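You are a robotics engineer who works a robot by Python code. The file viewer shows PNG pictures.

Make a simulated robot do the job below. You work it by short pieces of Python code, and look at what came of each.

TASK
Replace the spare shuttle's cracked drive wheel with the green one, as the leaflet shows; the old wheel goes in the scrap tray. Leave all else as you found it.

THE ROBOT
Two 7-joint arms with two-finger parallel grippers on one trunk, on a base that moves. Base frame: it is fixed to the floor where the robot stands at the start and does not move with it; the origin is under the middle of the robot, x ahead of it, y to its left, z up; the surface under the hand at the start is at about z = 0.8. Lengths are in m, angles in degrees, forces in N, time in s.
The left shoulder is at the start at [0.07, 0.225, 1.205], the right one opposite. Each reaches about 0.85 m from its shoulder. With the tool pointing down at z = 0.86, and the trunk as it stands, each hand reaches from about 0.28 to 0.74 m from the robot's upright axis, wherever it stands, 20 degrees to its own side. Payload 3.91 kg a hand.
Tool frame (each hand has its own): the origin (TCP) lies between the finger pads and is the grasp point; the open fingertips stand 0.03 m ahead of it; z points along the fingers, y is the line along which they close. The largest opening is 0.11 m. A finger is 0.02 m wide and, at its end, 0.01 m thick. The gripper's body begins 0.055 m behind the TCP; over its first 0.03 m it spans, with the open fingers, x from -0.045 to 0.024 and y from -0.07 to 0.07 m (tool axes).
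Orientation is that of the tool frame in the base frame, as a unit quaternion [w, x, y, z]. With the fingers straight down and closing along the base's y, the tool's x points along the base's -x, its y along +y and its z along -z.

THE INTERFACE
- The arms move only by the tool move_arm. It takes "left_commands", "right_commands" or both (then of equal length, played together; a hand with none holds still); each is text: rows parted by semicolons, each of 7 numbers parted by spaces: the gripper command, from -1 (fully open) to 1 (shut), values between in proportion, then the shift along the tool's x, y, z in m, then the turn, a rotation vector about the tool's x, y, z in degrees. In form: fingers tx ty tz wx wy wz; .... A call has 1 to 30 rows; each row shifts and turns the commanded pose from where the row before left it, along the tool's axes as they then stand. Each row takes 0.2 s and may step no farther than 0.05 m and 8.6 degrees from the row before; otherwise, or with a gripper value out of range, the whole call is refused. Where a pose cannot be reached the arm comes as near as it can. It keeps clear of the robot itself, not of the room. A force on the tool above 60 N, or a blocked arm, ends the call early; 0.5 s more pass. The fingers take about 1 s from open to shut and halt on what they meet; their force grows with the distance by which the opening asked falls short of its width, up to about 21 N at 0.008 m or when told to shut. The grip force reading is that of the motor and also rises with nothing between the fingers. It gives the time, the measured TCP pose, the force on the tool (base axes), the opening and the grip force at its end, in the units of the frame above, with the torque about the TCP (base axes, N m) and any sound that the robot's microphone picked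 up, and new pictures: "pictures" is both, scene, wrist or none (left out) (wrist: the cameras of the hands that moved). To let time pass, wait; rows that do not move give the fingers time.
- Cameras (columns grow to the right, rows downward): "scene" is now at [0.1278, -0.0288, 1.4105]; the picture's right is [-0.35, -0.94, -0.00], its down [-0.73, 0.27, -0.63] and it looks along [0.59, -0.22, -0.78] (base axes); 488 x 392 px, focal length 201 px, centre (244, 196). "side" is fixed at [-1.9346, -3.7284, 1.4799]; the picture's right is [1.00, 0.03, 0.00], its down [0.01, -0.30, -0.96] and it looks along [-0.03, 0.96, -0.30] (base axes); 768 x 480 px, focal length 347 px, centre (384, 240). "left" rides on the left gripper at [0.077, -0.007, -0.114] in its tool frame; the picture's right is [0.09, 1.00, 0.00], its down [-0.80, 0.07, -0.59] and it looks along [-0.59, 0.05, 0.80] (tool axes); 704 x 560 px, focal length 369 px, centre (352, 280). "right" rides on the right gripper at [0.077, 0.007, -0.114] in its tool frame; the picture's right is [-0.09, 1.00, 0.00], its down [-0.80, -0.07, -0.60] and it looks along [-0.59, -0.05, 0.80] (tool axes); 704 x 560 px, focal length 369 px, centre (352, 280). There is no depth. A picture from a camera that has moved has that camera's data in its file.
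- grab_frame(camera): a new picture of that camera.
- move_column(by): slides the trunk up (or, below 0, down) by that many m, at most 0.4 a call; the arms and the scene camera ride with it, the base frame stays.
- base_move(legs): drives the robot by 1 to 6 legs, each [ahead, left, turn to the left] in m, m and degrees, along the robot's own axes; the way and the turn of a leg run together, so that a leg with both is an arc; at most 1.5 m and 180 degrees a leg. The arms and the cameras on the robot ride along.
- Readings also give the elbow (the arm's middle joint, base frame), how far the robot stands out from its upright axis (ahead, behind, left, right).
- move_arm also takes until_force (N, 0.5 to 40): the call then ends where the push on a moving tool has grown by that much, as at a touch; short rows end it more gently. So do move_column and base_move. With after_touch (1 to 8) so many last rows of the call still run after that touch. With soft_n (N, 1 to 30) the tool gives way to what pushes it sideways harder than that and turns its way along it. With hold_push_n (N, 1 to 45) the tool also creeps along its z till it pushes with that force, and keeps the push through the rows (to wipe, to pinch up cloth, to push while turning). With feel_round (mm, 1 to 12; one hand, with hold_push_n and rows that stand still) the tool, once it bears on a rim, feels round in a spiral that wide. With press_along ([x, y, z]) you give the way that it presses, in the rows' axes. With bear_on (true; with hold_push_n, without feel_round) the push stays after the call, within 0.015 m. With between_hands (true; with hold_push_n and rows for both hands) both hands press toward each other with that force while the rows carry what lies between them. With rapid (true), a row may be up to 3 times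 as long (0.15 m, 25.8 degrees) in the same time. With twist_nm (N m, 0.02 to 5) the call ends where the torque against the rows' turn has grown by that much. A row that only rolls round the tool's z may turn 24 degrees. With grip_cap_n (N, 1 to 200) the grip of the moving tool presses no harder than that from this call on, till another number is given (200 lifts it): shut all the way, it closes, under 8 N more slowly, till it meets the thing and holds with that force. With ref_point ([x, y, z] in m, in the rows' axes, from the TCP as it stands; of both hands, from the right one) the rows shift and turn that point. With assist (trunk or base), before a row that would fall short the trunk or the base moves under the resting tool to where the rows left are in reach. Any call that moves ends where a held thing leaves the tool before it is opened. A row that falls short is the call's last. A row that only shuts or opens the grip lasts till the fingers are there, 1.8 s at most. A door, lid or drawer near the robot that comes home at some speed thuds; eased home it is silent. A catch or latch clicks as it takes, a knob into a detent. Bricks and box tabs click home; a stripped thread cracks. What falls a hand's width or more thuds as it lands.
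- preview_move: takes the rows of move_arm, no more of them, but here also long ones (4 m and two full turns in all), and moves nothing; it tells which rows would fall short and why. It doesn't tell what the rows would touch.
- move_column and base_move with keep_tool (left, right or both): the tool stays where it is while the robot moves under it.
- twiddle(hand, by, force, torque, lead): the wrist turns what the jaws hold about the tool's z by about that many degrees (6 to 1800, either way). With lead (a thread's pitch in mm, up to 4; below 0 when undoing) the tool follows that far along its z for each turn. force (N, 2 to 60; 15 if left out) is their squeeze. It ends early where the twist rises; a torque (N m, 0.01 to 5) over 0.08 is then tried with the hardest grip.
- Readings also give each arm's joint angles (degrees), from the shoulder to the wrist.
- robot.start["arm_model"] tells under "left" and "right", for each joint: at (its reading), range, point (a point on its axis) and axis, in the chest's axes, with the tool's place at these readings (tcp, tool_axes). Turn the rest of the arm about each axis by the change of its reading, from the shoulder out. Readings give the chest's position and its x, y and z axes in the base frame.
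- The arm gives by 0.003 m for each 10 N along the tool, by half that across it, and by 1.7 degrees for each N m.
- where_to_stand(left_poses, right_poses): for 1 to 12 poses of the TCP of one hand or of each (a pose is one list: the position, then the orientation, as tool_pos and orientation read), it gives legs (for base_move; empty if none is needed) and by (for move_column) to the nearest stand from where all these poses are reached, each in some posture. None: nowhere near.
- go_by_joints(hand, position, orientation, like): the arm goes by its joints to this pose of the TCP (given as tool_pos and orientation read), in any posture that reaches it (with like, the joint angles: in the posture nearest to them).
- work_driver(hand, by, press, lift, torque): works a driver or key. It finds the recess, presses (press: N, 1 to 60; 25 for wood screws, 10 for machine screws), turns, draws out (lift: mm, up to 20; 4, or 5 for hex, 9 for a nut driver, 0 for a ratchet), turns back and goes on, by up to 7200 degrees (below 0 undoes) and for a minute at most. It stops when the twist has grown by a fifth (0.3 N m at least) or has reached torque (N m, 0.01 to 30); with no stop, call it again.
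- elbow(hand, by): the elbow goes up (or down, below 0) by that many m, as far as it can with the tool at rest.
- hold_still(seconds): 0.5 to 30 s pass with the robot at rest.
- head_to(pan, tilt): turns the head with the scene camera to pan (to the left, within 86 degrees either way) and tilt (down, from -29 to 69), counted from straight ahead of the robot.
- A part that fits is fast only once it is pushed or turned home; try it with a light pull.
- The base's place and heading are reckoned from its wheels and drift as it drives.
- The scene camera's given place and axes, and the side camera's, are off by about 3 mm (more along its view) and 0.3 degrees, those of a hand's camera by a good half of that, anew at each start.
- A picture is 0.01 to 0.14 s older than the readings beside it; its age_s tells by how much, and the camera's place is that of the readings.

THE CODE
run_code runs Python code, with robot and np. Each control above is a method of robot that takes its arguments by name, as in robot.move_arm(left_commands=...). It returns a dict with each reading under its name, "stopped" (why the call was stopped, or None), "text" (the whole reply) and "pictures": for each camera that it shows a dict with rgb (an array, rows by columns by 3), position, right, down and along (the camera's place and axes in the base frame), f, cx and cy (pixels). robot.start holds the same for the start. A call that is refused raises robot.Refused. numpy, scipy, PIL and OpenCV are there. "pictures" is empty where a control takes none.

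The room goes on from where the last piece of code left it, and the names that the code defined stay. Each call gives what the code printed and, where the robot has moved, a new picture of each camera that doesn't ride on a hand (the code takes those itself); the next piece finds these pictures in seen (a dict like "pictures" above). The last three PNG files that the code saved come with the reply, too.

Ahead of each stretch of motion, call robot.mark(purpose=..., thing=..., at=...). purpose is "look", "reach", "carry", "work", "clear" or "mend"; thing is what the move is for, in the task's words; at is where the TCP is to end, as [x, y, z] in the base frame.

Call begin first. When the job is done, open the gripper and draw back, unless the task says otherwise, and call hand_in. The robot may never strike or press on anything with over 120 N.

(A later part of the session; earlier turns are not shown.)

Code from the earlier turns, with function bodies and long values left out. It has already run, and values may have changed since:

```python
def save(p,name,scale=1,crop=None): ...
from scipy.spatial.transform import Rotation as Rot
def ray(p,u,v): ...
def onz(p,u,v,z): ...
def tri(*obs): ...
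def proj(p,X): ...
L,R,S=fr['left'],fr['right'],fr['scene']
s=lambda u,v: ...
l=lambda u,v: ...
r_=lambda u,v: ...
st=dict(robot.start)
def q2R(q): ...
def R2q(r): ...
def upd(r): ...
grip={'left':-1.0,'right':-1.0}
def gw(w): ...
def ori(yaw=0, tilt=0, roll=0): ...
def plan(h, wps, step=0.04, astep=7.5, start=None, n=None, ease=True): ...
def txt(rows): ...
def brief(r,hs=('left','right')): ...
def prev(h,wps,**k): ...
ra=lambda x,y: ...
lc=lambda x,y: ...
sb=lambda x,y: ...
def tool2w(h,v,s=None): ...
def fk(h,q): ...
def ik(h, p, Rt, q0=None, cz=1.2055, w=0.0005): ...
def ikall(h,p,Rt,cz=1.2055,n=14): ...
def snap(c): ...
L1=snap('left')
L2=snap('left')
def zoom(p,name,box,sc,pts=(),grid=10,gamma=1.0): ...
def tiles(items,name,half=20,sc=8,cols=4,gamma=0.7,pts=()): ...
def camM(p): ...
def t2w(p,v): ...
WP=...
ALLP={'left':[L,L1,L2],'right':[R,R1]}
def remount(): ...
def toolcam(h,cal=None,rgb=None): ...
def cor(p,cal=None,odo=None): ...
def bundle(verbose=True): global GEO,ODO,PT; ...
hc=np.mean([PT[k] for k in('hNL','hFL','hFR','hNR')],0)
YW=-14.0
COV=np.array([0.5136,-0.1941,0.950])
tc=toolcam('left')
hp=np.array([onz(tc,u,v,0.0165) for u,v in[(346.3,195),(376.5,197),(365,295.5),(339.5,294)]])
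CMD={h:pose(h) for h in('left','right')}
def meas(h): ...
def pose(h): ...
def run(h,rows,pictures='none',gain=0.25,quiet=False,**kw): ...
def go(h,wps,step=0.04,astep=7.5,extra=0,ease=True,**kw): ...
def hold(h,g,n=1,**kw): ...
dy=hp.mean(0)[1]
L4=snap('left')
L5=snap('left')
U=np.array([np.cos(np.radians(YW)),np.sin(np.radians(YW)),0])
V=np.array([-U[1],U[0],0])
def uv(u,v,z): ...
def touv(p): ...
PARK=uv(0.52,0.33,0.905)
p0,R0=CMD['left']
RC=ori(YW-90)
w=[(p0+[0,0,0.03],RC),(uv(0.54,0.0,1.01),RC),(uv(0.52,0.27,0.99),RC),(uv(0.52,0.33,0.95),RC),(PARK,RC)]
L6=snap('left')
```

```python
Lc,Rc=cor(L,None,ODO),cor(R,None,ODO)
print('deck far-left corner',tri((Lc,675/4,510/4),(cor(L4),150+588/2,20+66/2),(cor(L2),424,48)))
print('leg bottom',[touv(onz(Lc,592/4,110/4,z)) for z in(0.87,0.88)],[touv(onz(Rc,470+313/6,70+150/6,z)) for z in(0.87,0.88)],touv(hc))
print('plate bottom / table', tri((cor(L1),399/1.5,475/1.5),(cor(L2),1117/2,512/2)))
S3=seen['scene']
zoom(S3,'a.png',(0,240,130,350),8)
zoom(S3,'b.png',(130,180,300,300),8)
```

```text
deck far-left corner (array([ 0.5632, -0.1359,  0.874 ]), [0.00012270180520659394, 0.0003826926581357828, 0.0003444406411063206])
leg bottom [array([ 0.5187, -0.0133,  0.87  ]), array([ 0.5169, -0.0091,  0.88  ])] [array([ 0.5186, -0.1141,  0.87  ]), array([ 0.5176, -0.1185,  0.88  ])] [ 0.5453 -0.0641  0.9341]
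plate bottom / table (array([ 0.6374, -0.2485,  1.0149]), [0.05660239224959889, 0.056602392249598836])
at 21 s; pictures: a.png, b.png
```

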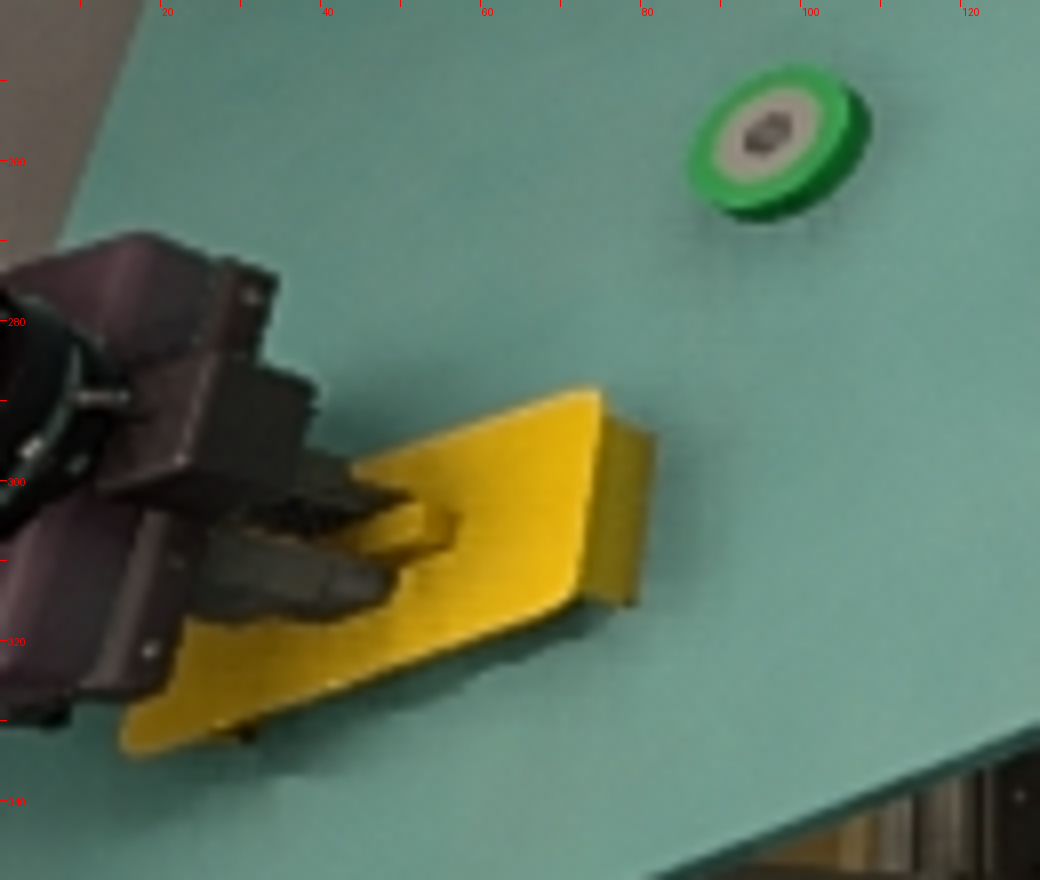

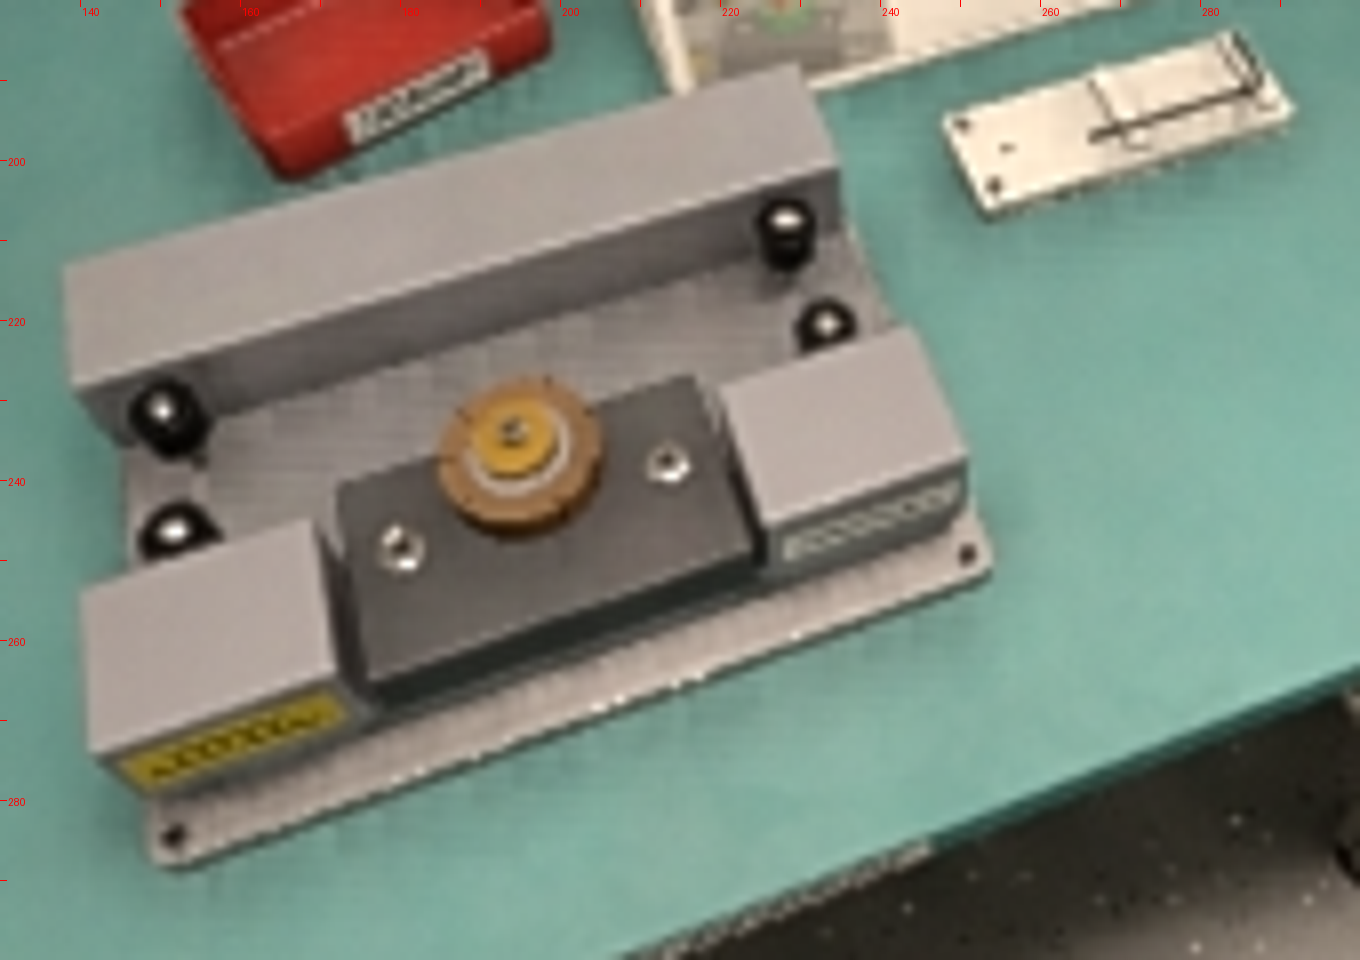

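```python
COVPARK=CMD['left']
robot.mark(purpose='clear',thing='shuttle cover',at=uv(0.52,0.33,0.95).tolist())
p0,R0=CMD['left']
r=run('left',[[gw(0.032),0,0,0,0,0,0]]+[[gw(0.032),0,0,-d,0,0,0] for d in(0.01,0.025,0.03,0.015)])
L7=snap('left');ALLP['left'].append(L7);save(L7,'a.png',1.5)
def w2r(p,Rr):
    ax=np.array(st['chest axes']);c=np.array(st['chest position'])
    return ax@(np.array(p)-c)+[0.0068,0,1.2055],Rot.from_matrix(ax)*Rr
def fkw(h,q):
    x,Rr,pts=fk(h,q);ax=np.array(st['chest axes']);c=np.array(st['chest position'])
    return x@ax+c,Rot.from_matrix(ax.T@Rr),[a@ax+c for a in pts]
print('key',touv(onz(Rc,170+108/4,140+172/4,0.825)),touv(onz(Rc,170+417/4,140+207/4,0.825)),touv(onz(Rc,170+110/4,140+268/4,0.825)),'hole',touv(PT['hole']))
print('tip',tri((Rc,170+417/4,140+207/4),(cor(L1),36/1.5,101/1.5)))
tgt=uv(0.64,-0.46,1.0);Rt=ori(YW+90,15)
q,e,mg,el=ik('right',*w2r(tgt,Rt),[100,45,-120,75,-60,40,20]);print(q,e,mg)
q0=np.array(st['right_joint angles'])
for t in np.linspace(0,1,9):
    x,Rr,pts=fkw('right',q0+(q-q0)*t);print(round(t,2),touv(x),touv(Rr.apply([0,0,1])),touv(pts[3]))
```

```text
t 22.6 stopped: None
left pos [0.5822, 0.1961, 0.9485] z [ 0.  0. -1.] y [ 0.9697 -0.2441  0.    ] F [0.1, 0.6, -0.9] M [0.02, 0.0, -0.02] w 0.0324 g 0.1 J [136.2, 81.4, -138.9, 113.2, -84.6, 4.4, 29.4]
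  > left joints allow a turn about the tool's z of: [200.0, -140.0]
   meas-cmd mm [-1.2  0.4 -1.6] deg [0. 0. 0.]
key [ 0.6701 -0.4307  0.825 ] [ 0.6671 -0.341   0.825 ] [ 0.7012 -0.4329  0.825 ] hole [ 0.683  -0.3053  0.8138]
tip (array([ 0.566 , -0.4931,  0.8217]), [0.00015207519233777263, 0.0001520751923375619])
[ 122.6124   58.0712 -130.6947   80.6628  -75.3498   32.6055   20.1811] 0.000148273276238337 8.650157648303832
0.0 [ 0.652  -0.5609  1.1651] [ 0.5235 -0.1144 -0.8443] [ 0.2283 -0.558   1.3541]
0.12 [ 0.6105 -0.6123  1.123 ] [ 0.4872 -0.0383 -0.8724] [ 0.1959 -0.5771  1.3167]
0.25 [ 0.588  -0.6185  1.0658] [ 0.4522  0.1012 -0.8861] [ 0.1851 -0.5898  1.2729]
0.38 [ 0.5865 -0.5883  1.0118] [ 0.4035  0.263  -0.8764] [ 0.196  -0.5959  1.2327]
0.5 [ 0.5983 -0.5373  0.9739] [ 0.3264  0.4034 -0.8548] [ 0.2245 -0.5956  1.2052]
0.62 [ 0.613  -0.4841  0.9553] [ 0.2232  0.4857 -0.8451] [ 0.2631 -0.5893  1.1967]
0.75 [ 0.625  -0.4462  0.9537] [ 0.1158  0.4883 -0.8649] [ 0.3026 -0.5779  1.2098]
0.88 [ 0.6339 -0.4364  0.9675] [ 0.0346  0.4078 -0.9124] [ 0.3335 -0.5623  1.243 ]
1.0 [ 0.64 -0.46  1.  ] [ 0.0001  0.2588 -0.9659] [ 0.348  -0.5433  1.2915]
at 23 s; pictures: scene, side, a.png
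```

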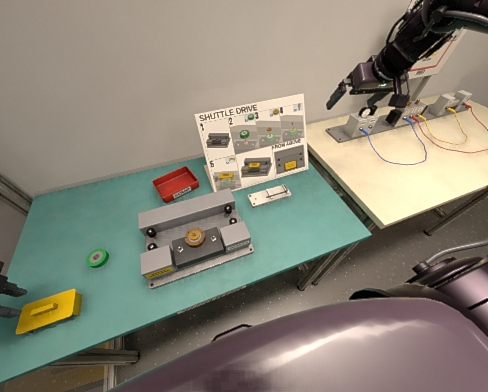

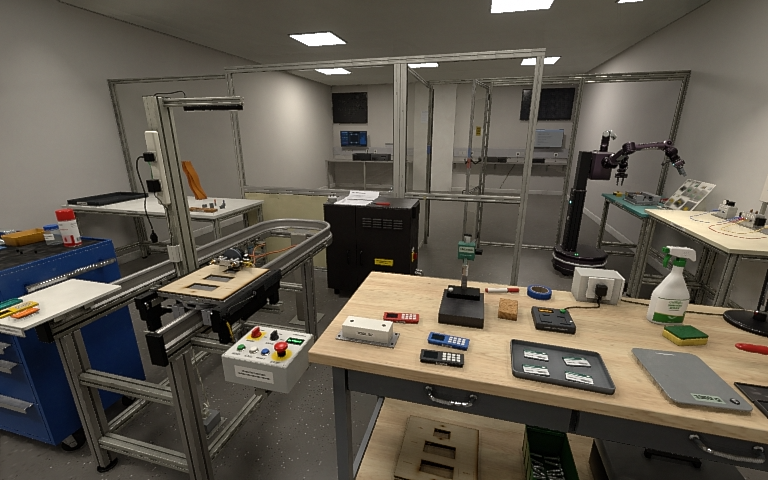

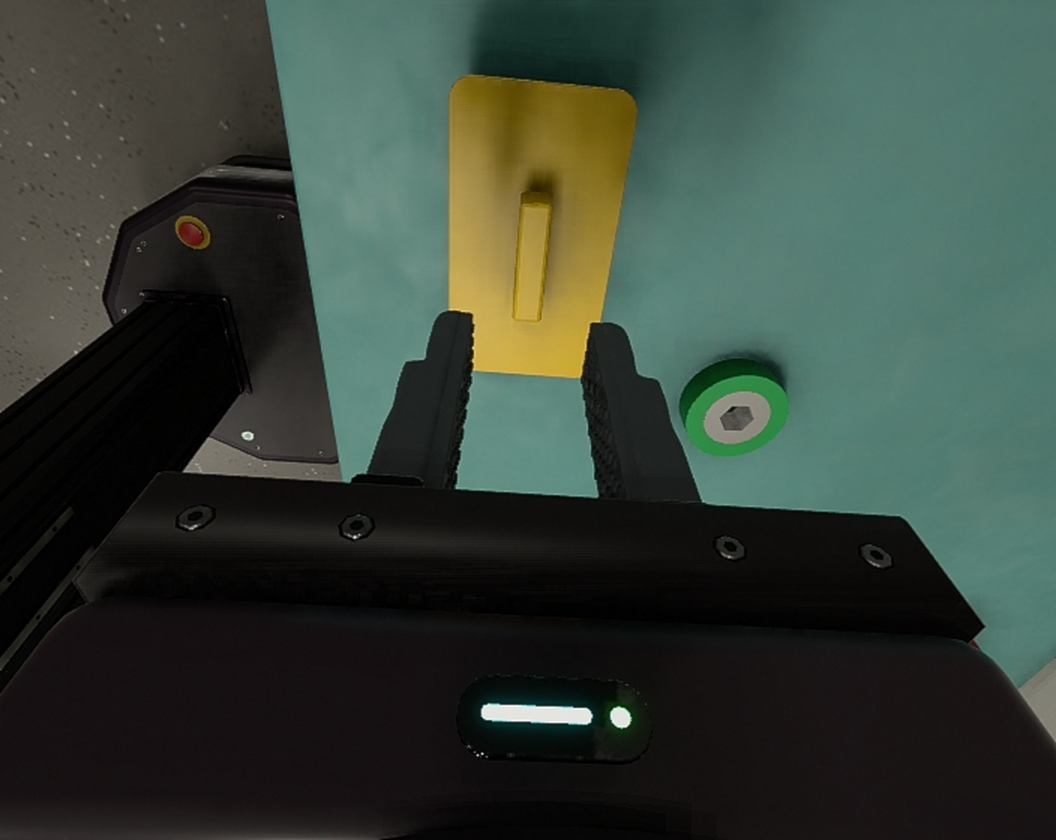

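```python
tgt=uv(0.66,-0.445,0.965);Rt=ori(YW+90,20)
q,e,mg,el=ik('right',*w2r(tgt,Rt),[100,45,-120,75,-60,40,20]);print(q,e,mg)
robot.mark(purpose='reach',thing='hex key',at=uv(0.669,-0.42,0.84).tolist())
r=upd(robot.go_by_joints(hand='right',position=tgt.tolist(),orientation=R2q(Rt),like=q.tolist()));brief(r,('right',))
CMD['right']=(tgt,Rt);print(meas('right')[0]-tgt)
R2=snap('right');ALLP['right'].append(R2);save(R2,'a.png',2)
```

```text
[ 112.0685   56.1458 -124.5717   74.6695  -71.0787   35.0135   19.2447] 0.00011649808846079648 12.921316116875076
t 27.7 stopped: None
right pos [0.533, -0.5924, 0.9654] z [ 0.0778  0.3355 -0.9388] y [-0.9704  0.2413  0.0059] F [0.3, 0.9, -0.1] M [-0.03, 0.02, 0.0] w 0.11 g 0.1 J [111.2, 57.5, -120.8, 75.6, -74.1, 33.3, 18.5]
[ 0.0003 -0.0009  0.0004]
at 28 s; pictures: scene, side, a.png
```

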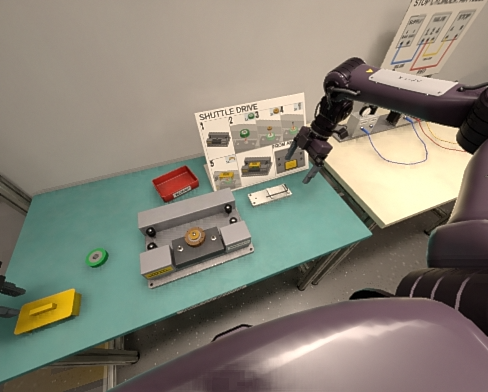

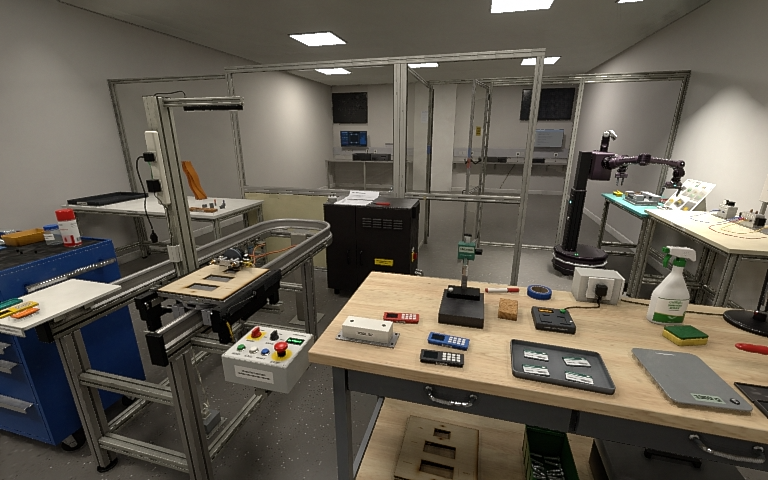

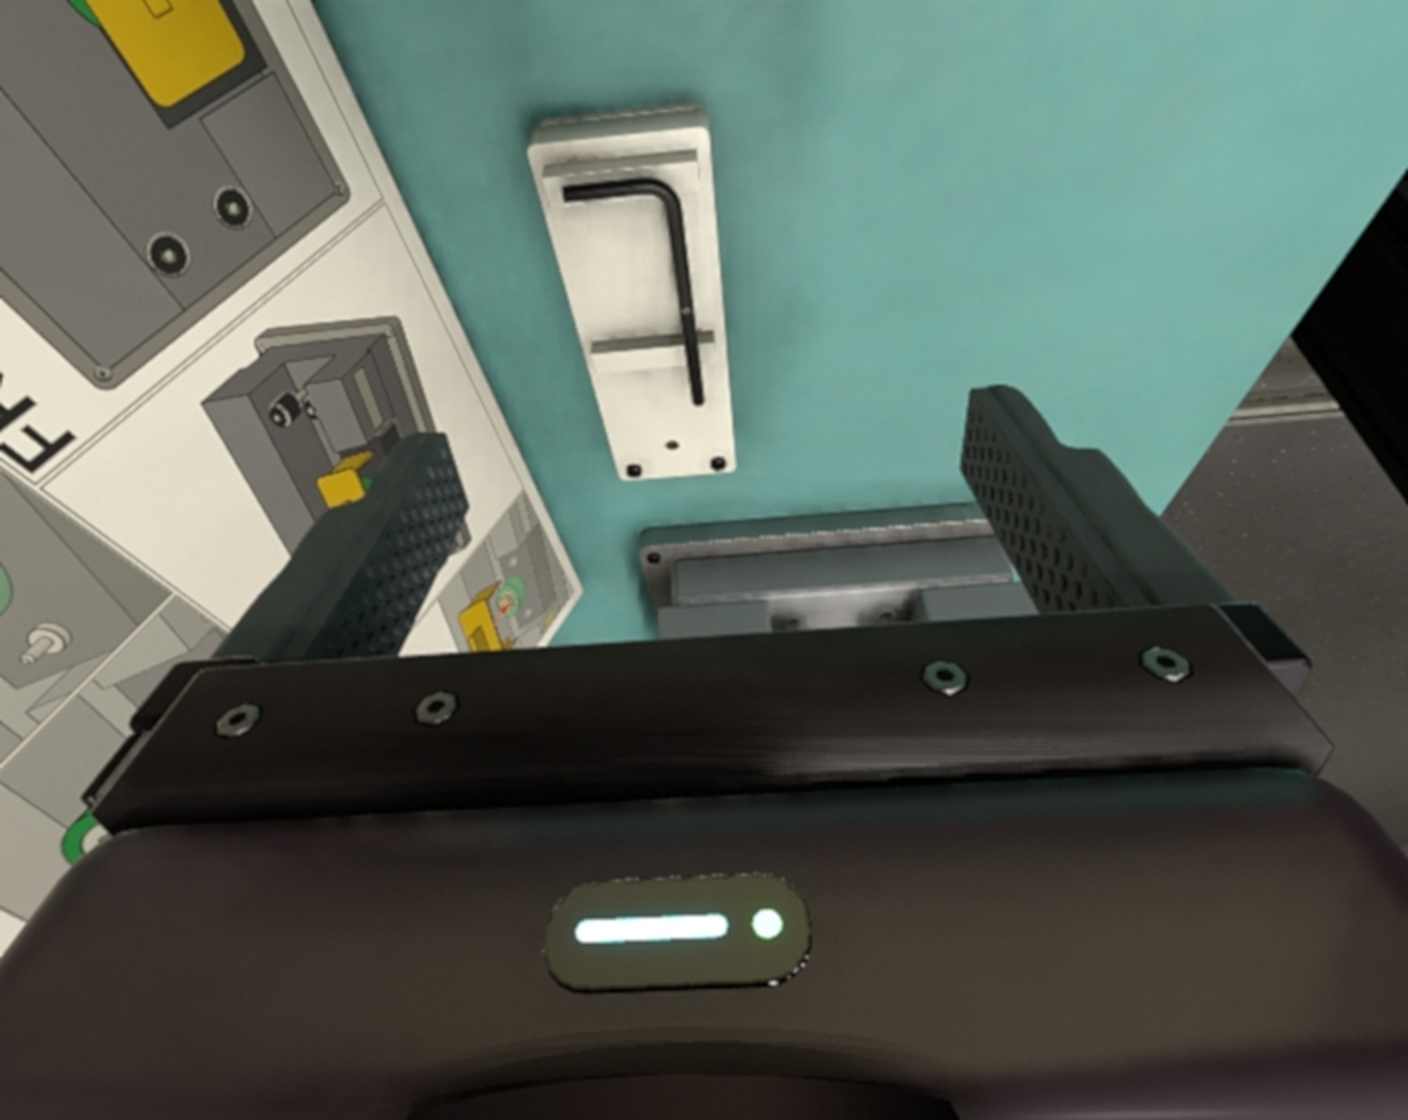

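```python
zoom(R2,'a.png',(255,45,385,145),10,gamma=0.8)
zoom(R2,'b.png',(280,145,380,250),10,gamma=0.8)
zoom(L1,'c.png',(0,40,130,130),10,gamma=0.8)
```

```text
at 28 s; pictures: a.png, b.png, c.png
```

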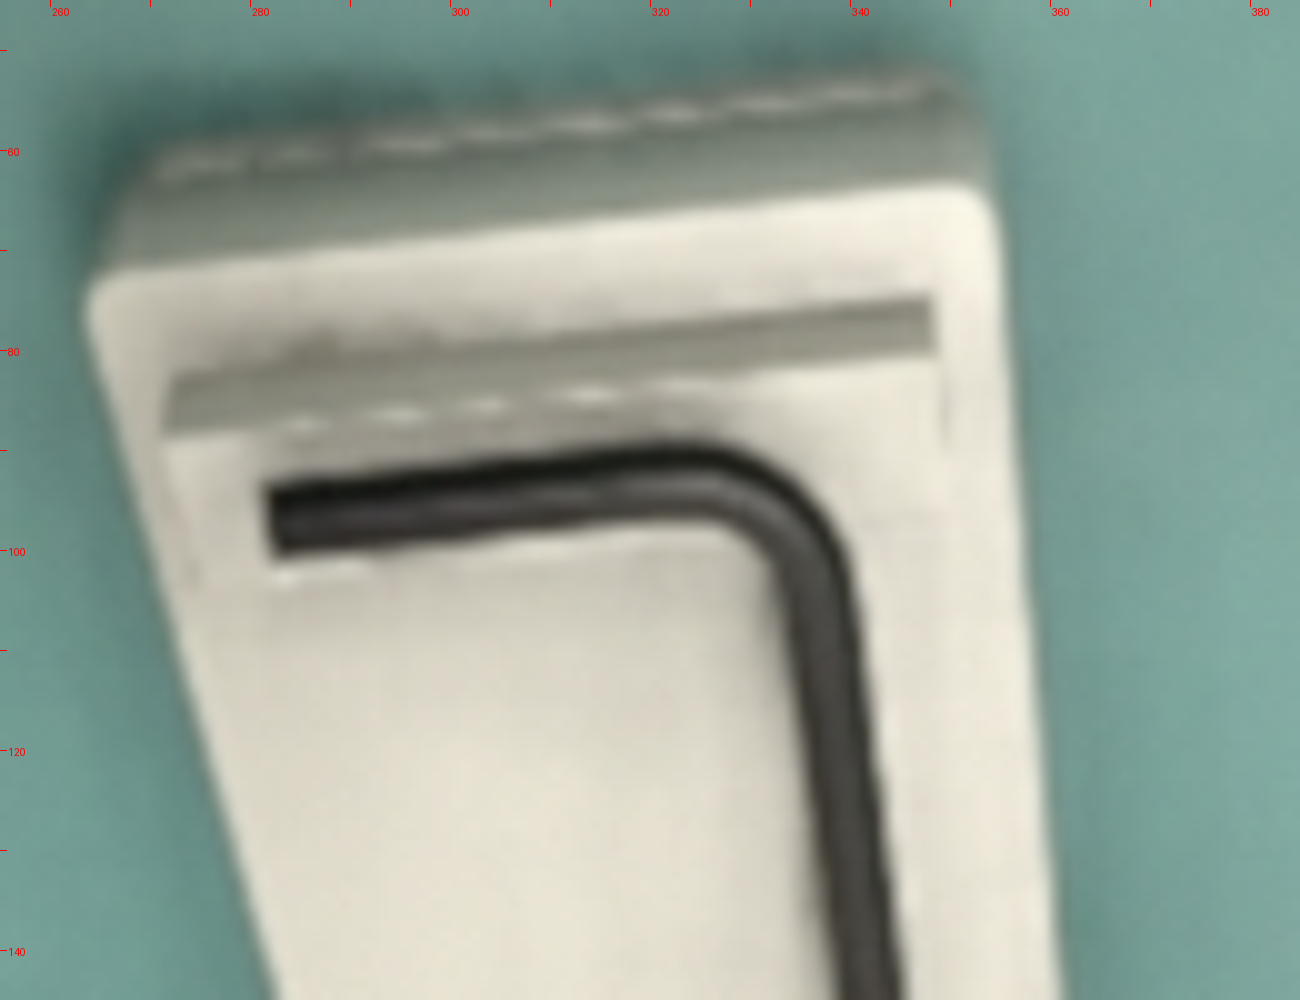

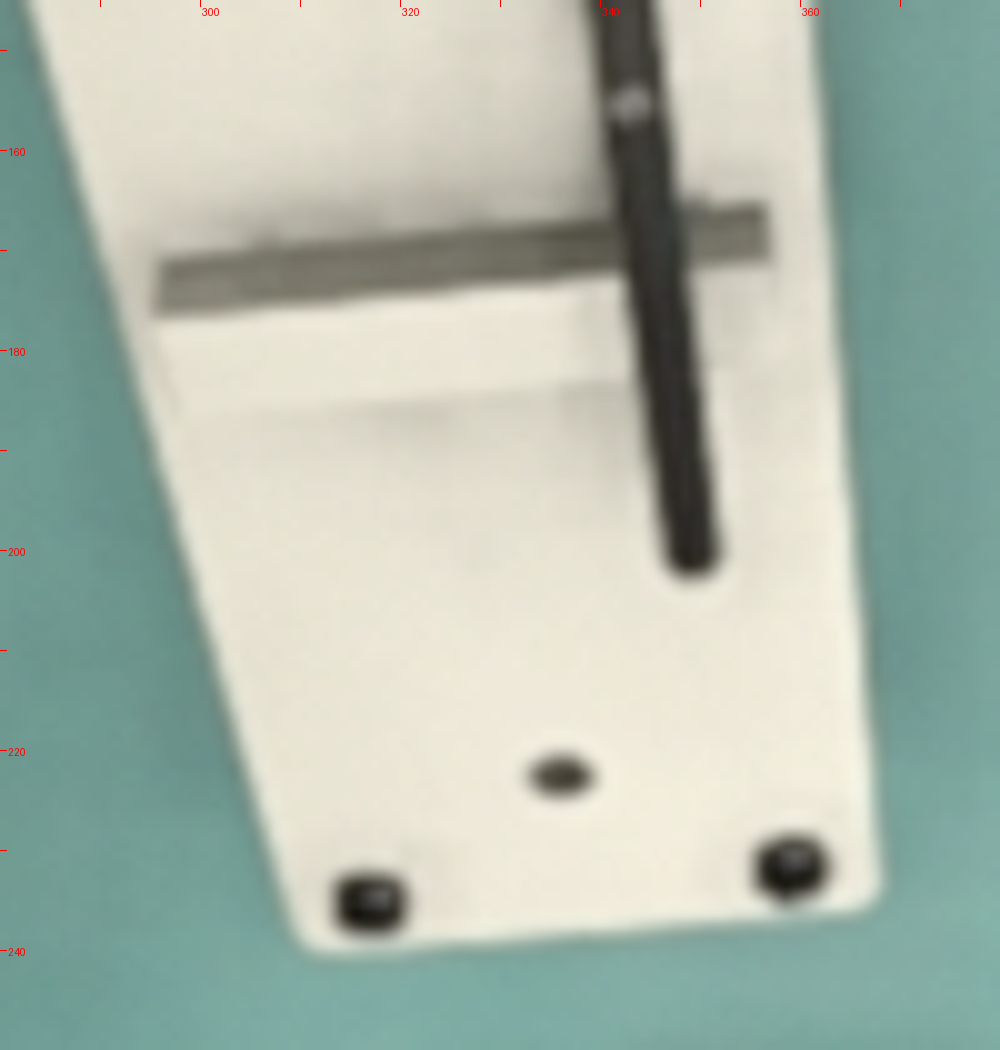

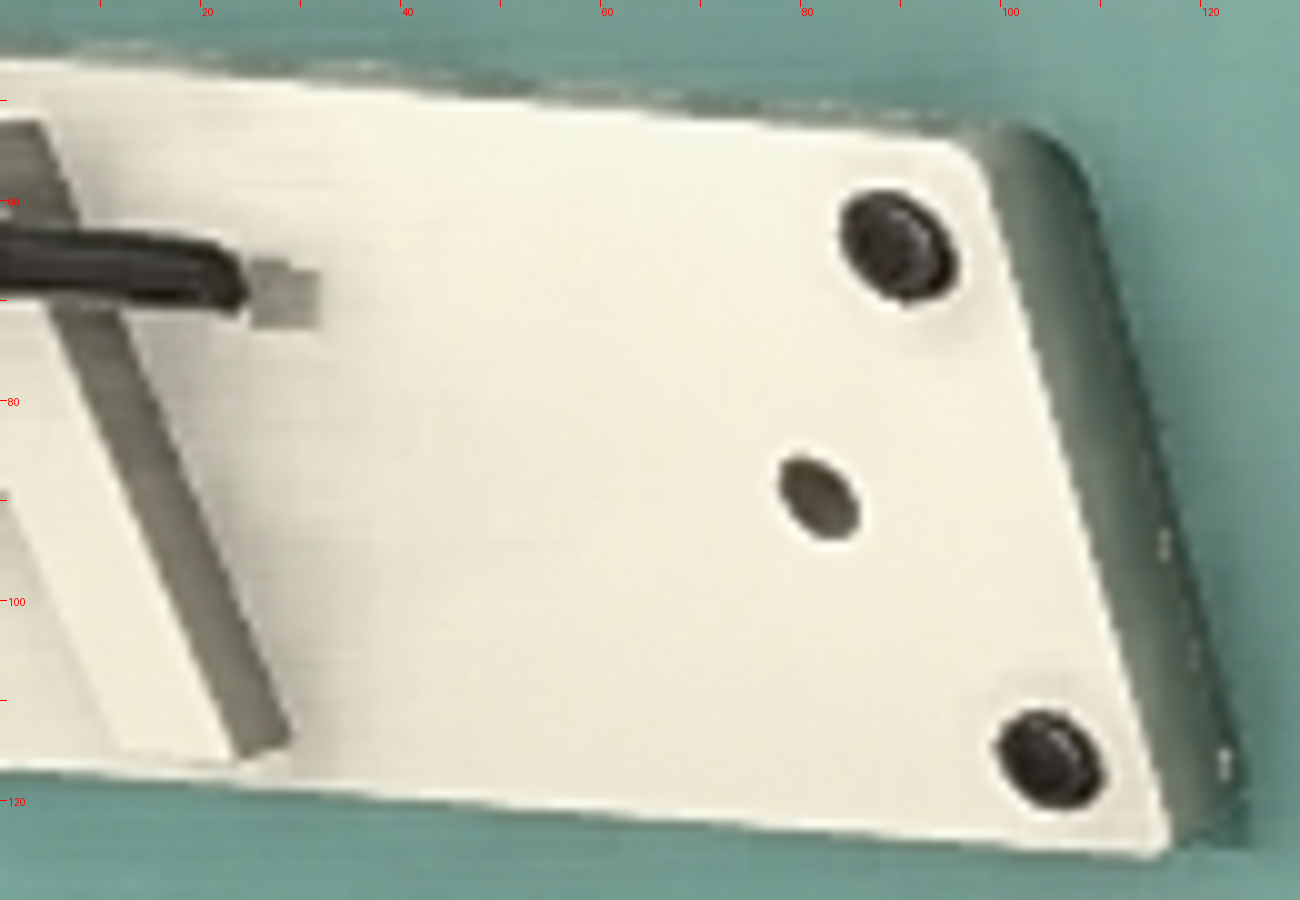

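```python
WP['restA']=[WP['restA'][0],(L1,89.8,64.5),(R2,359.2,231.7)]
WP['restB']=[WP['restB'][0],(L1,105,116),(R2,317,235.3)]
WP['hole']=[WP['hole'][0],(L1,81.9,89.7),(R2,336,222.6)]
WP['ktip']=[(R,170+417/4,140+207/4),(L1,23.3,67.3),(R2,349.2,200.5)]
WP['kshort']=[(R,170+110/4,140+268/4),(R2,281.8,97)]
WP['ribtop']=[(L1,23.8,116),(R,170+360/4,140+312/4)]
bundle()
c=cor(R2)
for n in('hole','ktip','kshort','ribtop','restA'): print(n,touv(PT[n]))
zk=PT['ktip'][2]
for q in[(336.9,104),(342.2,145),(346,175),(349,198),(290,96.3),(320,93.1)]: print(q,touv(onz(c,*q,zk)))
zh=PT['hole'][2]
print('hole dia',np.linalg.norm(onz(c,332.7,222.7,zh)-onz(c,339.4,222.4,zh)),np.linalg.norm(onz(cor(L1),80,85.4,zh)-onz(cor(L1),83.7,94,zh)))
print('key dia',np.linalg.norm(onz(c,338.8,145,zk)-onz(c,345.6,144.5,zk)),np.linalg.norm(onz(c,333.3,106,zk)-onz(c,340.6,105.5,zk)))
print('ribs',[touv(onz(c,*q,zh)) for q in[(272.5,82.5),(348,74.6),(296,171),(356.5,165.2)]],[touv(onz(c,*q,zk-0.002)) for q in[(271,88.6),(348.5,80.4),(295.3,176.6),(357,171.2),(300,186.5),(283,103)]])
```

```text
cal {'left': array([-0.0005, -0.0014, -0.0013,  0.0005,  0.0002,  0.0031]), 'right': array([ 0.0006,  0.0008,  0.0009,  0.0019, -0.0034, -0.    ])} odo [ 0.0013 -0.0012 -0.0006] geo [ 0.0234 -0.0638  0.0251  0.0457  0.0095  0.0299  0.0008  0.0032] rms 0.4068613853313739
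plateL [ 0.5042 -0.037   0.814 ] [(-0.0, 0.1), (0.0, -0.2)]
rollLn [ 0.5713 -0.0842  0.8881] [(0.0, -0.0), (-0.0, 0.0)]
rollLf [ 0.6231 -0.0961  0.8871] [(-0.2, 0.1), (-1.6, 0.1), (0.9, -0.2)]
rollRf [ 0.5648 -0.3322  0.8814] [(-0.7, 0.9), (0.4, -0.5)]
rollRn [ 0.5142 -0.3174  0.8877] [(0.0, -0.1), (0.1, 0.0)]
restA [ 0.572  -0.4425  0.8161] [(-0.1, 0.3), (0.1, -0.3), (-0.2, 0.0)]
restB [ 0.6109 -0.4522  0.8161] [(-0.1, 0.5), (0.1, -0.2), (0.0, -0.1)]
hole [ 0.5883 -0.4608  0.8149] [(-0.2, 0.2), (0.1, -0.2), (-0.0, 0.0)]
hNL [ 0.5136 -0.1699  0.934 ] [(0.3, 0.0), (0.4, -0.3), (0.3, 0.5)]
hFL [ 0.5245 -0.1723  0.9345] [(0.3, -0.3), (0.3, -0.2), (0.4, 0.4)]
hFR [ 0.5134 -0.2177  0.9349] [(0.1, -0.2), (0.2, 0.0)]
hNR [ 0.5027 -0.2151  0.9349] [(0.0, -0.1), (0.1, 0.0)]
ktip [ 0.5651 -0.4917  0.8244] [(0.3, 0.1), (-0.1, -0.1), (-0.2, -0.1)]
kshort [ 0.5751 -0.5893  0.8249] [(-0.1, -0.4), (-0.2, 0.1)]
ribtop [ 0.5986 -0.518   0.8224] [(0.1, -0.1), (-0.1, 0.2)]
hole [ 0.6823 -0.3048  0.8149]
ktip [ 0.6673 -0.3404  0.8244]
kshort [ 0.7006 -0.4327  0.8249]
ribtop [ 0.7061 -0.3578  0.8224]
restA [ 0.6621 -0.291   0.8161]
(336.9, 104) [ 0.6672 -0.4243  0.8244]
(342.2, 145) [ 0.6671 -0.3939  0.8244]
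(346, 175) [ 0.6671 -0.367   0.8244]
(349, 198) [ 0.667  -0.3431  0.8244]
(290, 96.3) [ 0.6954 -0.4324  0.8244]
(320, 93.1) [ 0.6767 -0.4324  0.8244]
hole dia 0.006159842488405866 0.0066702145702393825
key dia 0.004782569359078587 0.004652964750505117
ribs [array([ 0.7061, -0.4369,  0.8149]), array([ 0.6587, -0.4369,  0.8149]), array([ 0.7061, -0.3673,  0.8149]), array([ 0.6587, -0.3675,  0.8149])] [array([ 0.7062, -0.4372,  0.8224]), array([ 0.6586, -0.4373,  0.8224]), array([ 0.7061, -0.3682,  0.8224]), array([ 0.6585, -0.368 ,  0.8224]), array([ 0.7045, -0.358 ,  0.8224]), array([ 0.7012, -0.4274,  0.8224])]
at 28 s; pictures: none, as the robot has not moved
```

```python
def track(h,seq,q0,n=8,cz=1.2055):
    q=np.array(q0,float);worst=(0,999)
    for (p0,R0),(p1,R1) in zip(seq[:-1],seq[1:]):
        for t in np.linspace(0,1,n)[1:]:
            p=np.array(p0)+(np.array(p1)-p0)*t;Rt=R0*Rot.from_rotvec((R0.inv()*R1).as_rotvec()*t)
            q,e,mg,el=ik(h,p,Rt,q,cz);worst=(max(worst[0],e),min(worst[1],mg))
    return q,worst,el
pick=(np.array([0.535,-0.275,0.93]),ori(90))
qp=ik('right',*pick,st['right_joint angles'])[0];print(qp)
for al in(30,50,70):
  for tl in(90,70,55):
    Rr=ori(180+al,-tl);g=np.array([0.46,-0.03,1.0])
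    zR=Rr.apply([0,0,1]);up=Rr.apply([1,0,0])
    q,wst,el=track('right',[pick,(g-0.023*zR,Rr)],qp,n=6)
    zl=-up;yl=zR;xl=np.cross(yl,zl)
    RL=Rot.from_matrix(np.array([xl,yl,zl]).T)
    out=[]
    for RLi in(RL,RL*Rot.from_euler('z',180,degrees=True)):
        x=min([ik('left',g+0.074*up,RLi,[130,10,-118,100,-60,30,j]) for j in(-60,120)],key=lambda a:a[1]);out.append((x[0].round(0),round(x[1],3),round(x[2])))
    print(al,tl,'R',q.round(0),np.round(wst,3),el.round(2),'\n      L',out)
```

```text
[ 110.6389   41.8852 -124.8411   87.3669  -70.0817   16.3697   43.6263]
30 90 R [ 111.    1. -147.  130.  -69. -106.   36.] [0. 0.] [ 0.36 -0.22  1.3 ] 
      L [(array([ 132.,    2., -118.,   90.,  -64.,   42.,  118.]), np.float64(0.0), 20), (array([ 132.,    2., -119.,   90.,  -63.,   42.,  -62.]), np.float64(0.0), 21)]
30 70 R [  52.   61.  -90.  140.   20.  -48. -123.] [0.    4.335] [ 0.2  -0.48  1.11] 
      L [(array([ 125.,    4., -123.,   77.,  -62.,   60.,  106.]), np.float64(0.0), 22), (array([ 125.,    4., -123.,   77.,  -61.,   60.,  -73.]), np.float64(0.0), 23)]
30 55 R [ 71.  53. -79. 138. -48. -49. -62.] [0.    6.155] [ 0.26 -0.45  1.15] 
      L [(array([ 120.,    1., -131.,   66.,  -57.,   78.,  101.]), np.float64(0.0), 16), (array([ 120.,    2., -131.,   66.,  -55.,   78.,  -78.]), np.float64(0.0), 16)]
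50 90 R [  40.   67.  -85.  128.   26.   -1. -129.] [0.    8.121] [ 0.16 -0.49  1.1 ] 
      L [(array([ 131.,    2., -117.,   90.,  -65.,   41.,  137.]), np.float64(0.0), 19), (array([ 132.,    2., -119.,   90.,  -63.,   42.,  -42.]), np.float64(0.0), 21)]
50 70 R [  41.   69.  -66.  135.   -9.  -18. -113.] [0.    7.126] [ 0.16 -0.5   1.12] 
      L [(array([ 122.,   14., -115.,   86.,  -62.,   49.,  128.]), np.float64(0.0), 22), (array([ 123.,   14., -116.,   86.,  -60.,   50.,  -50.]), np.float64(0.0), 24)]
50 55 R [ 45.  58. -50. 133. -47. -25. -93.] [ 0.    10.514] [ 0.2  -0.47  1.1 ] 
      L [(array([ 114.,   19., -113.,   80.,  -60.,   57.,  122.]), np.float64(0.0), 24), (array([ 115.,   19., -115.,   81.,  -58.,   58.,  -57.]), np.float64(0.0), 26)]
70 90 R [  46.   67.  -80.  118.    8.   23. -121.] [ 0.    11.316] [ 0.17 -0.49  1.12] 
      L [(array([ 129.,    3., -115.,   89.,  -68.,   40.,  156.]), np.float64(0.0), 16), (array([ 132.,    2., -119.,   90.,  -63.,   42.,  -22.]), np.float64(0.0), 21)]
70 70 R [  52.   69.  -69.  124.  -20.    9. -114.] [ 0.    12.997] [ 0.18 -0.5   1.13] 
      L [(array([ 118.,   22., -106.,   94.,  -64.,   37.,  150.]), np.float64(0.0), 20), (array([ 121.,   21., -111.,   95.,  -59.,   39.,  -28.]), np.float64(0.0), 25)]
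70 55 R [  62.   63.  -67.  124.  -42.    2. -105.] [ 0.    16.039] [ 0.21 -0.48  1.14] 
      L [(array([106.,  33., -99.,  95., -61.,  38., 144.]), np.float64(0.0), 23), (array([ 110.,   33., -104.,   96.,  -56.,   41.,  -34.]), np.float64(0.0), 28)]
at 28 s; pictures: none, as the robot has not moved
```

```python
AL=70
RH=ori(YW+180+AL,-90);LH=ori(YW+AL+90)
G=uv(0.575,-0.085,1.0)   # where the right fingers hold the key
def prev2(wl,wr,n=4):
    def rows(h,wps):
        p,Rr=CMD[h];out=[]
        for q,Q,g in wps:
            rv=(Rr.inv()*Q).as_rotvec();p0,R0=p,Rr
            for t in np.arange(1,n+1)/n:
                q1=p0+(q-p0)*t;Q1=R0*Rot.from_rotvec(rv*t)
                out.append([g,*Rr.inv().apply(q1-p),*np.degrees((Rr.inv()*Q1).as_rotvec())]);p,Rr=q1,Q1
        return out
    print(robot.preview_move(left_commands=txt(rows('left',wl)),right_commands=txt(rows('right',wr)))['text'])
zR=RH.apply([0,0,1])
for gap in(0.036,0.02,0.006):
    pl=G+[0,0,0.01+gap+0.03]
    l0=CMD['left']
    print(gap)
    prev2([(l0[0],l0[1],0.4),(l0[0],l0[1],0.4),(uv(0.575,0.1,1.1),ori(YW-150),0.4),(pl+[0,0,0.03],LH,0.4),(pl,LH,0.9)],
      [(uv(0.667,-0.35,0.847),ori(YW+90),0.9),(uv(0.65,-0.33,0.98),ori(YW+110),0.9),(G-0.023*zR-0.1*zR,RH,0.9),(G-0.023*zR,RH,0.9),(G-0.023*zR,RH,0.9)])
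```

```text
0.036
every row is in reach
0.02
every row is in reach
0.006
every row is in reach
at 28 s; pictures: scene, side
```

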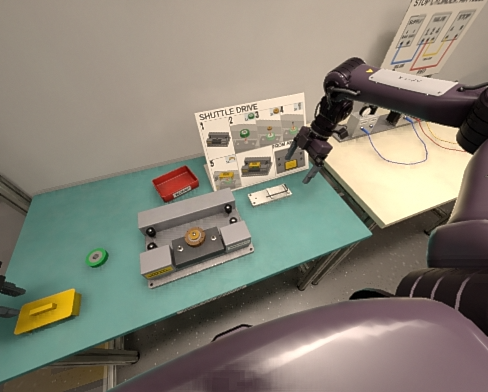

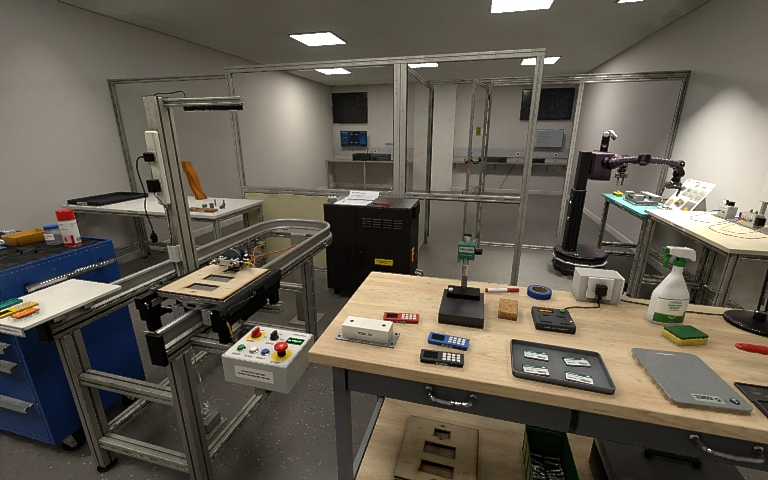

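```python
RK=ori(YW+90)
robot.mark(purpose='reach',thing='hex key',at=uv(0.667,-0.3455,0.848).tolist())
r=go('right',[(uv(0.667,-0.3455,0.875),RK,gw(0.026))],step=0.03,astep=5)
R3=snap('right');ALLP['right'].append(R3)
zoom(cor(R3),'a.png',(220,20,480,330),3.5,pts=[PT[k] for k in('ktip','kshort','hole','restA','restB')])
```

```text
t 29.5 stopped: None
right pos [0.565, -0.4979, 0.8759] z [-0.0012  0.0016 -1.    ] y [-0.9704  0.2414  0.0016] F [0.7, 0.1, -0.4] M [0.04, 0.01, -0.03] w 0.0255 g 0.0 J [101.3, 41.3, -120.5, 84.1, -67.8, 10.8, 42.4]
  > right joints allow a turn about the tool's z of: [130.0, -220.0]
   meas-cmd mm [ 1.4 -1.3  0.9] deg [-0.09 -0.07 -0.03]
at 29 s; pictures: scene, side, a.png
```

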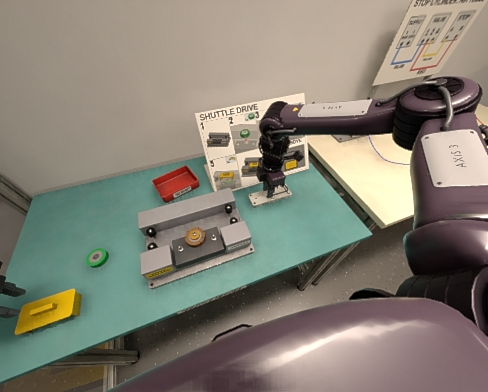

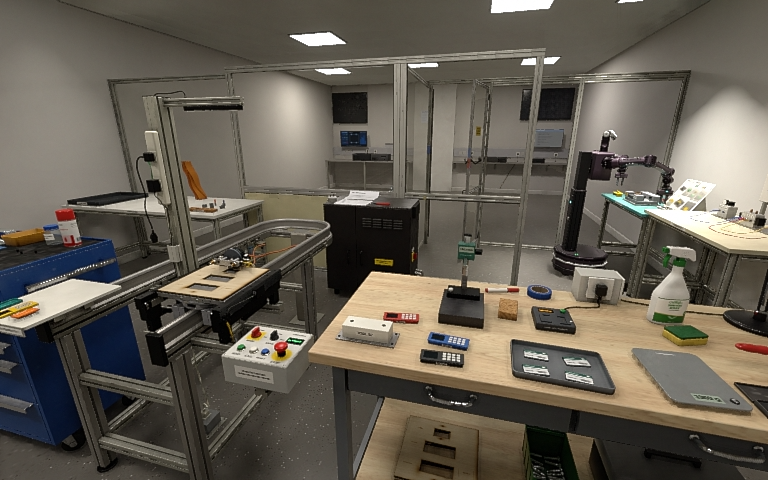

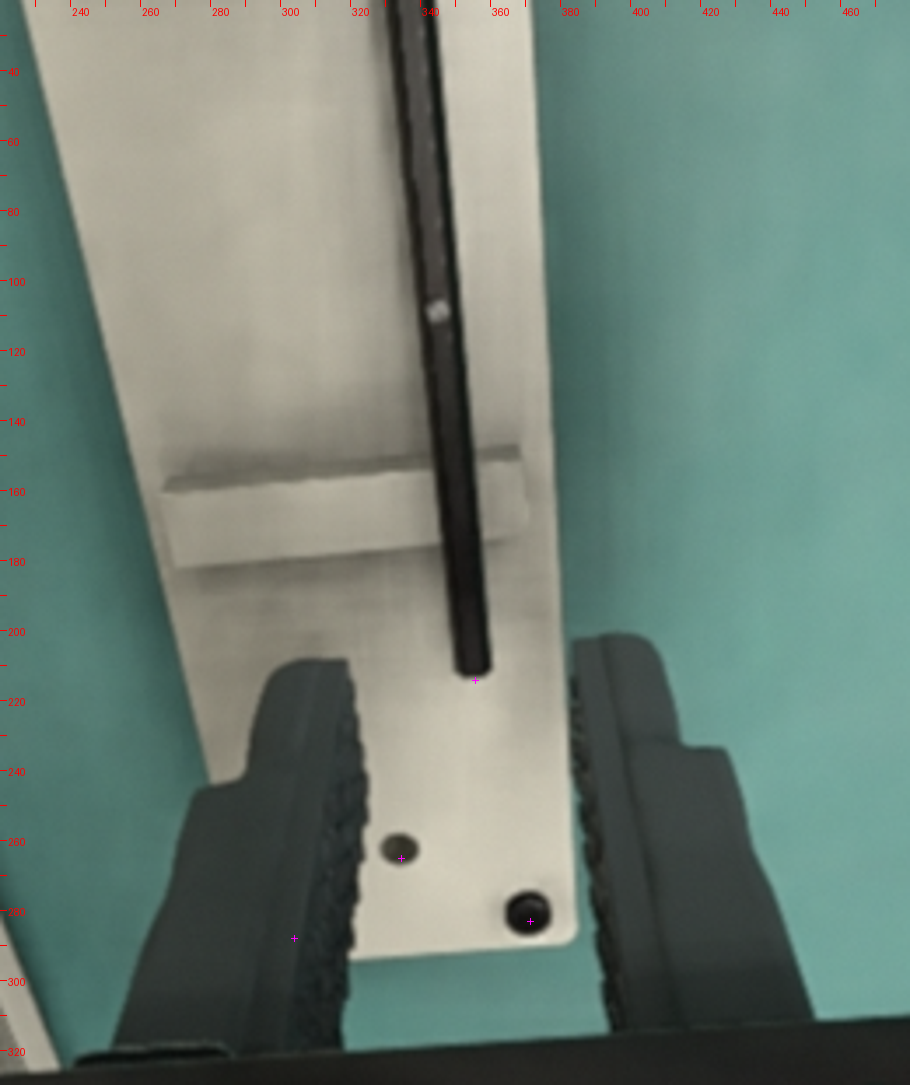

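```python
tc=toolcam('right')
for zk in(0.0495,0.051,0.0525):
    print(zk,'key',onz(tc,355,210.3,zk),onz(tc,337.7,25,zk),'rib edge',onz(tc,269.5,182,zk+.002),onz(tc,370.5,173,zk+.002),'rib near',onz(tc,266.3,160.5,zk+.002),onz(tc,369,151,zk+.002))
zk=0.051;a=onz(tc,355,210.3,zk);rib=onz(tc,352,175,zk+.002)
dx=rib[0]-0.0125;dy=a[1];print(dx,dy)
r=run('right',[[gw(0.022),dx,dy,0.010,0,0,0],[gw(0.018),0,0,0.010,0,0,0],[gw(0.016),0,0,0.007,0,0,0]],until_force=4)
R4=snap('right');ALLP['right'].append(R4)
zoom(R4,'a.png',(220,20,480,330),3.5)
```

```text
0.0495 key [-0.0024  0.0007  0.0495] [0.0718 0.0006 0.0495] rib edge [ 0.0145 -0.038   0.0515] [0.0147 0.0093 0.0515] rib near [ 0.0246 -0.0372  0.0515] [0.0247 0.0092 0.0515]
0.051 key [-0.0031  0.0006  0.051 ] [0.0717 0.0006 0.051 ] rib edge [ 0.014  -0.0384  0.053 ] [0.0141 0.0093 0.053 ] rib near [ 0.0241 -0.0376  0.053 ] [0.0242 0.0092 0.053 ]
0.0525 key [-0.0038  0.0006  0.0525] [0.0717 0.0005 0.0525] rib edge [ 0.0134 -0.0388  0.0545] [0.0136 0.0093 0.0545] rib near [ 0.0236 -0.038   0.0545] [0.0238 0.0093 0.0545]
0.0014183257024306777 0.0006195270329881469
t 31.4 stopped: None
right pos [0.5631, -0.4973, 0.8474] z [ 0.0012 -0.0016 -1.    ] y [-0.9704  0.2414 -0.0016] F [-0.1, -0.1, -0.4] M [-0.04, 0.01, 0.02] w 0.0163 g 0.1 J [97.8, 40.6, -120.9, 82.3, -65.0, 9.1, 41.9]
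  > right joints allow a turn about the tool's z of: [140.0, -220.0]
   meas-cmd mm [ 0.1  0.8 -0.8] deg [ 0.11  0.09 -0.02]
at 31 s; pictures: scene, side, a.png
```

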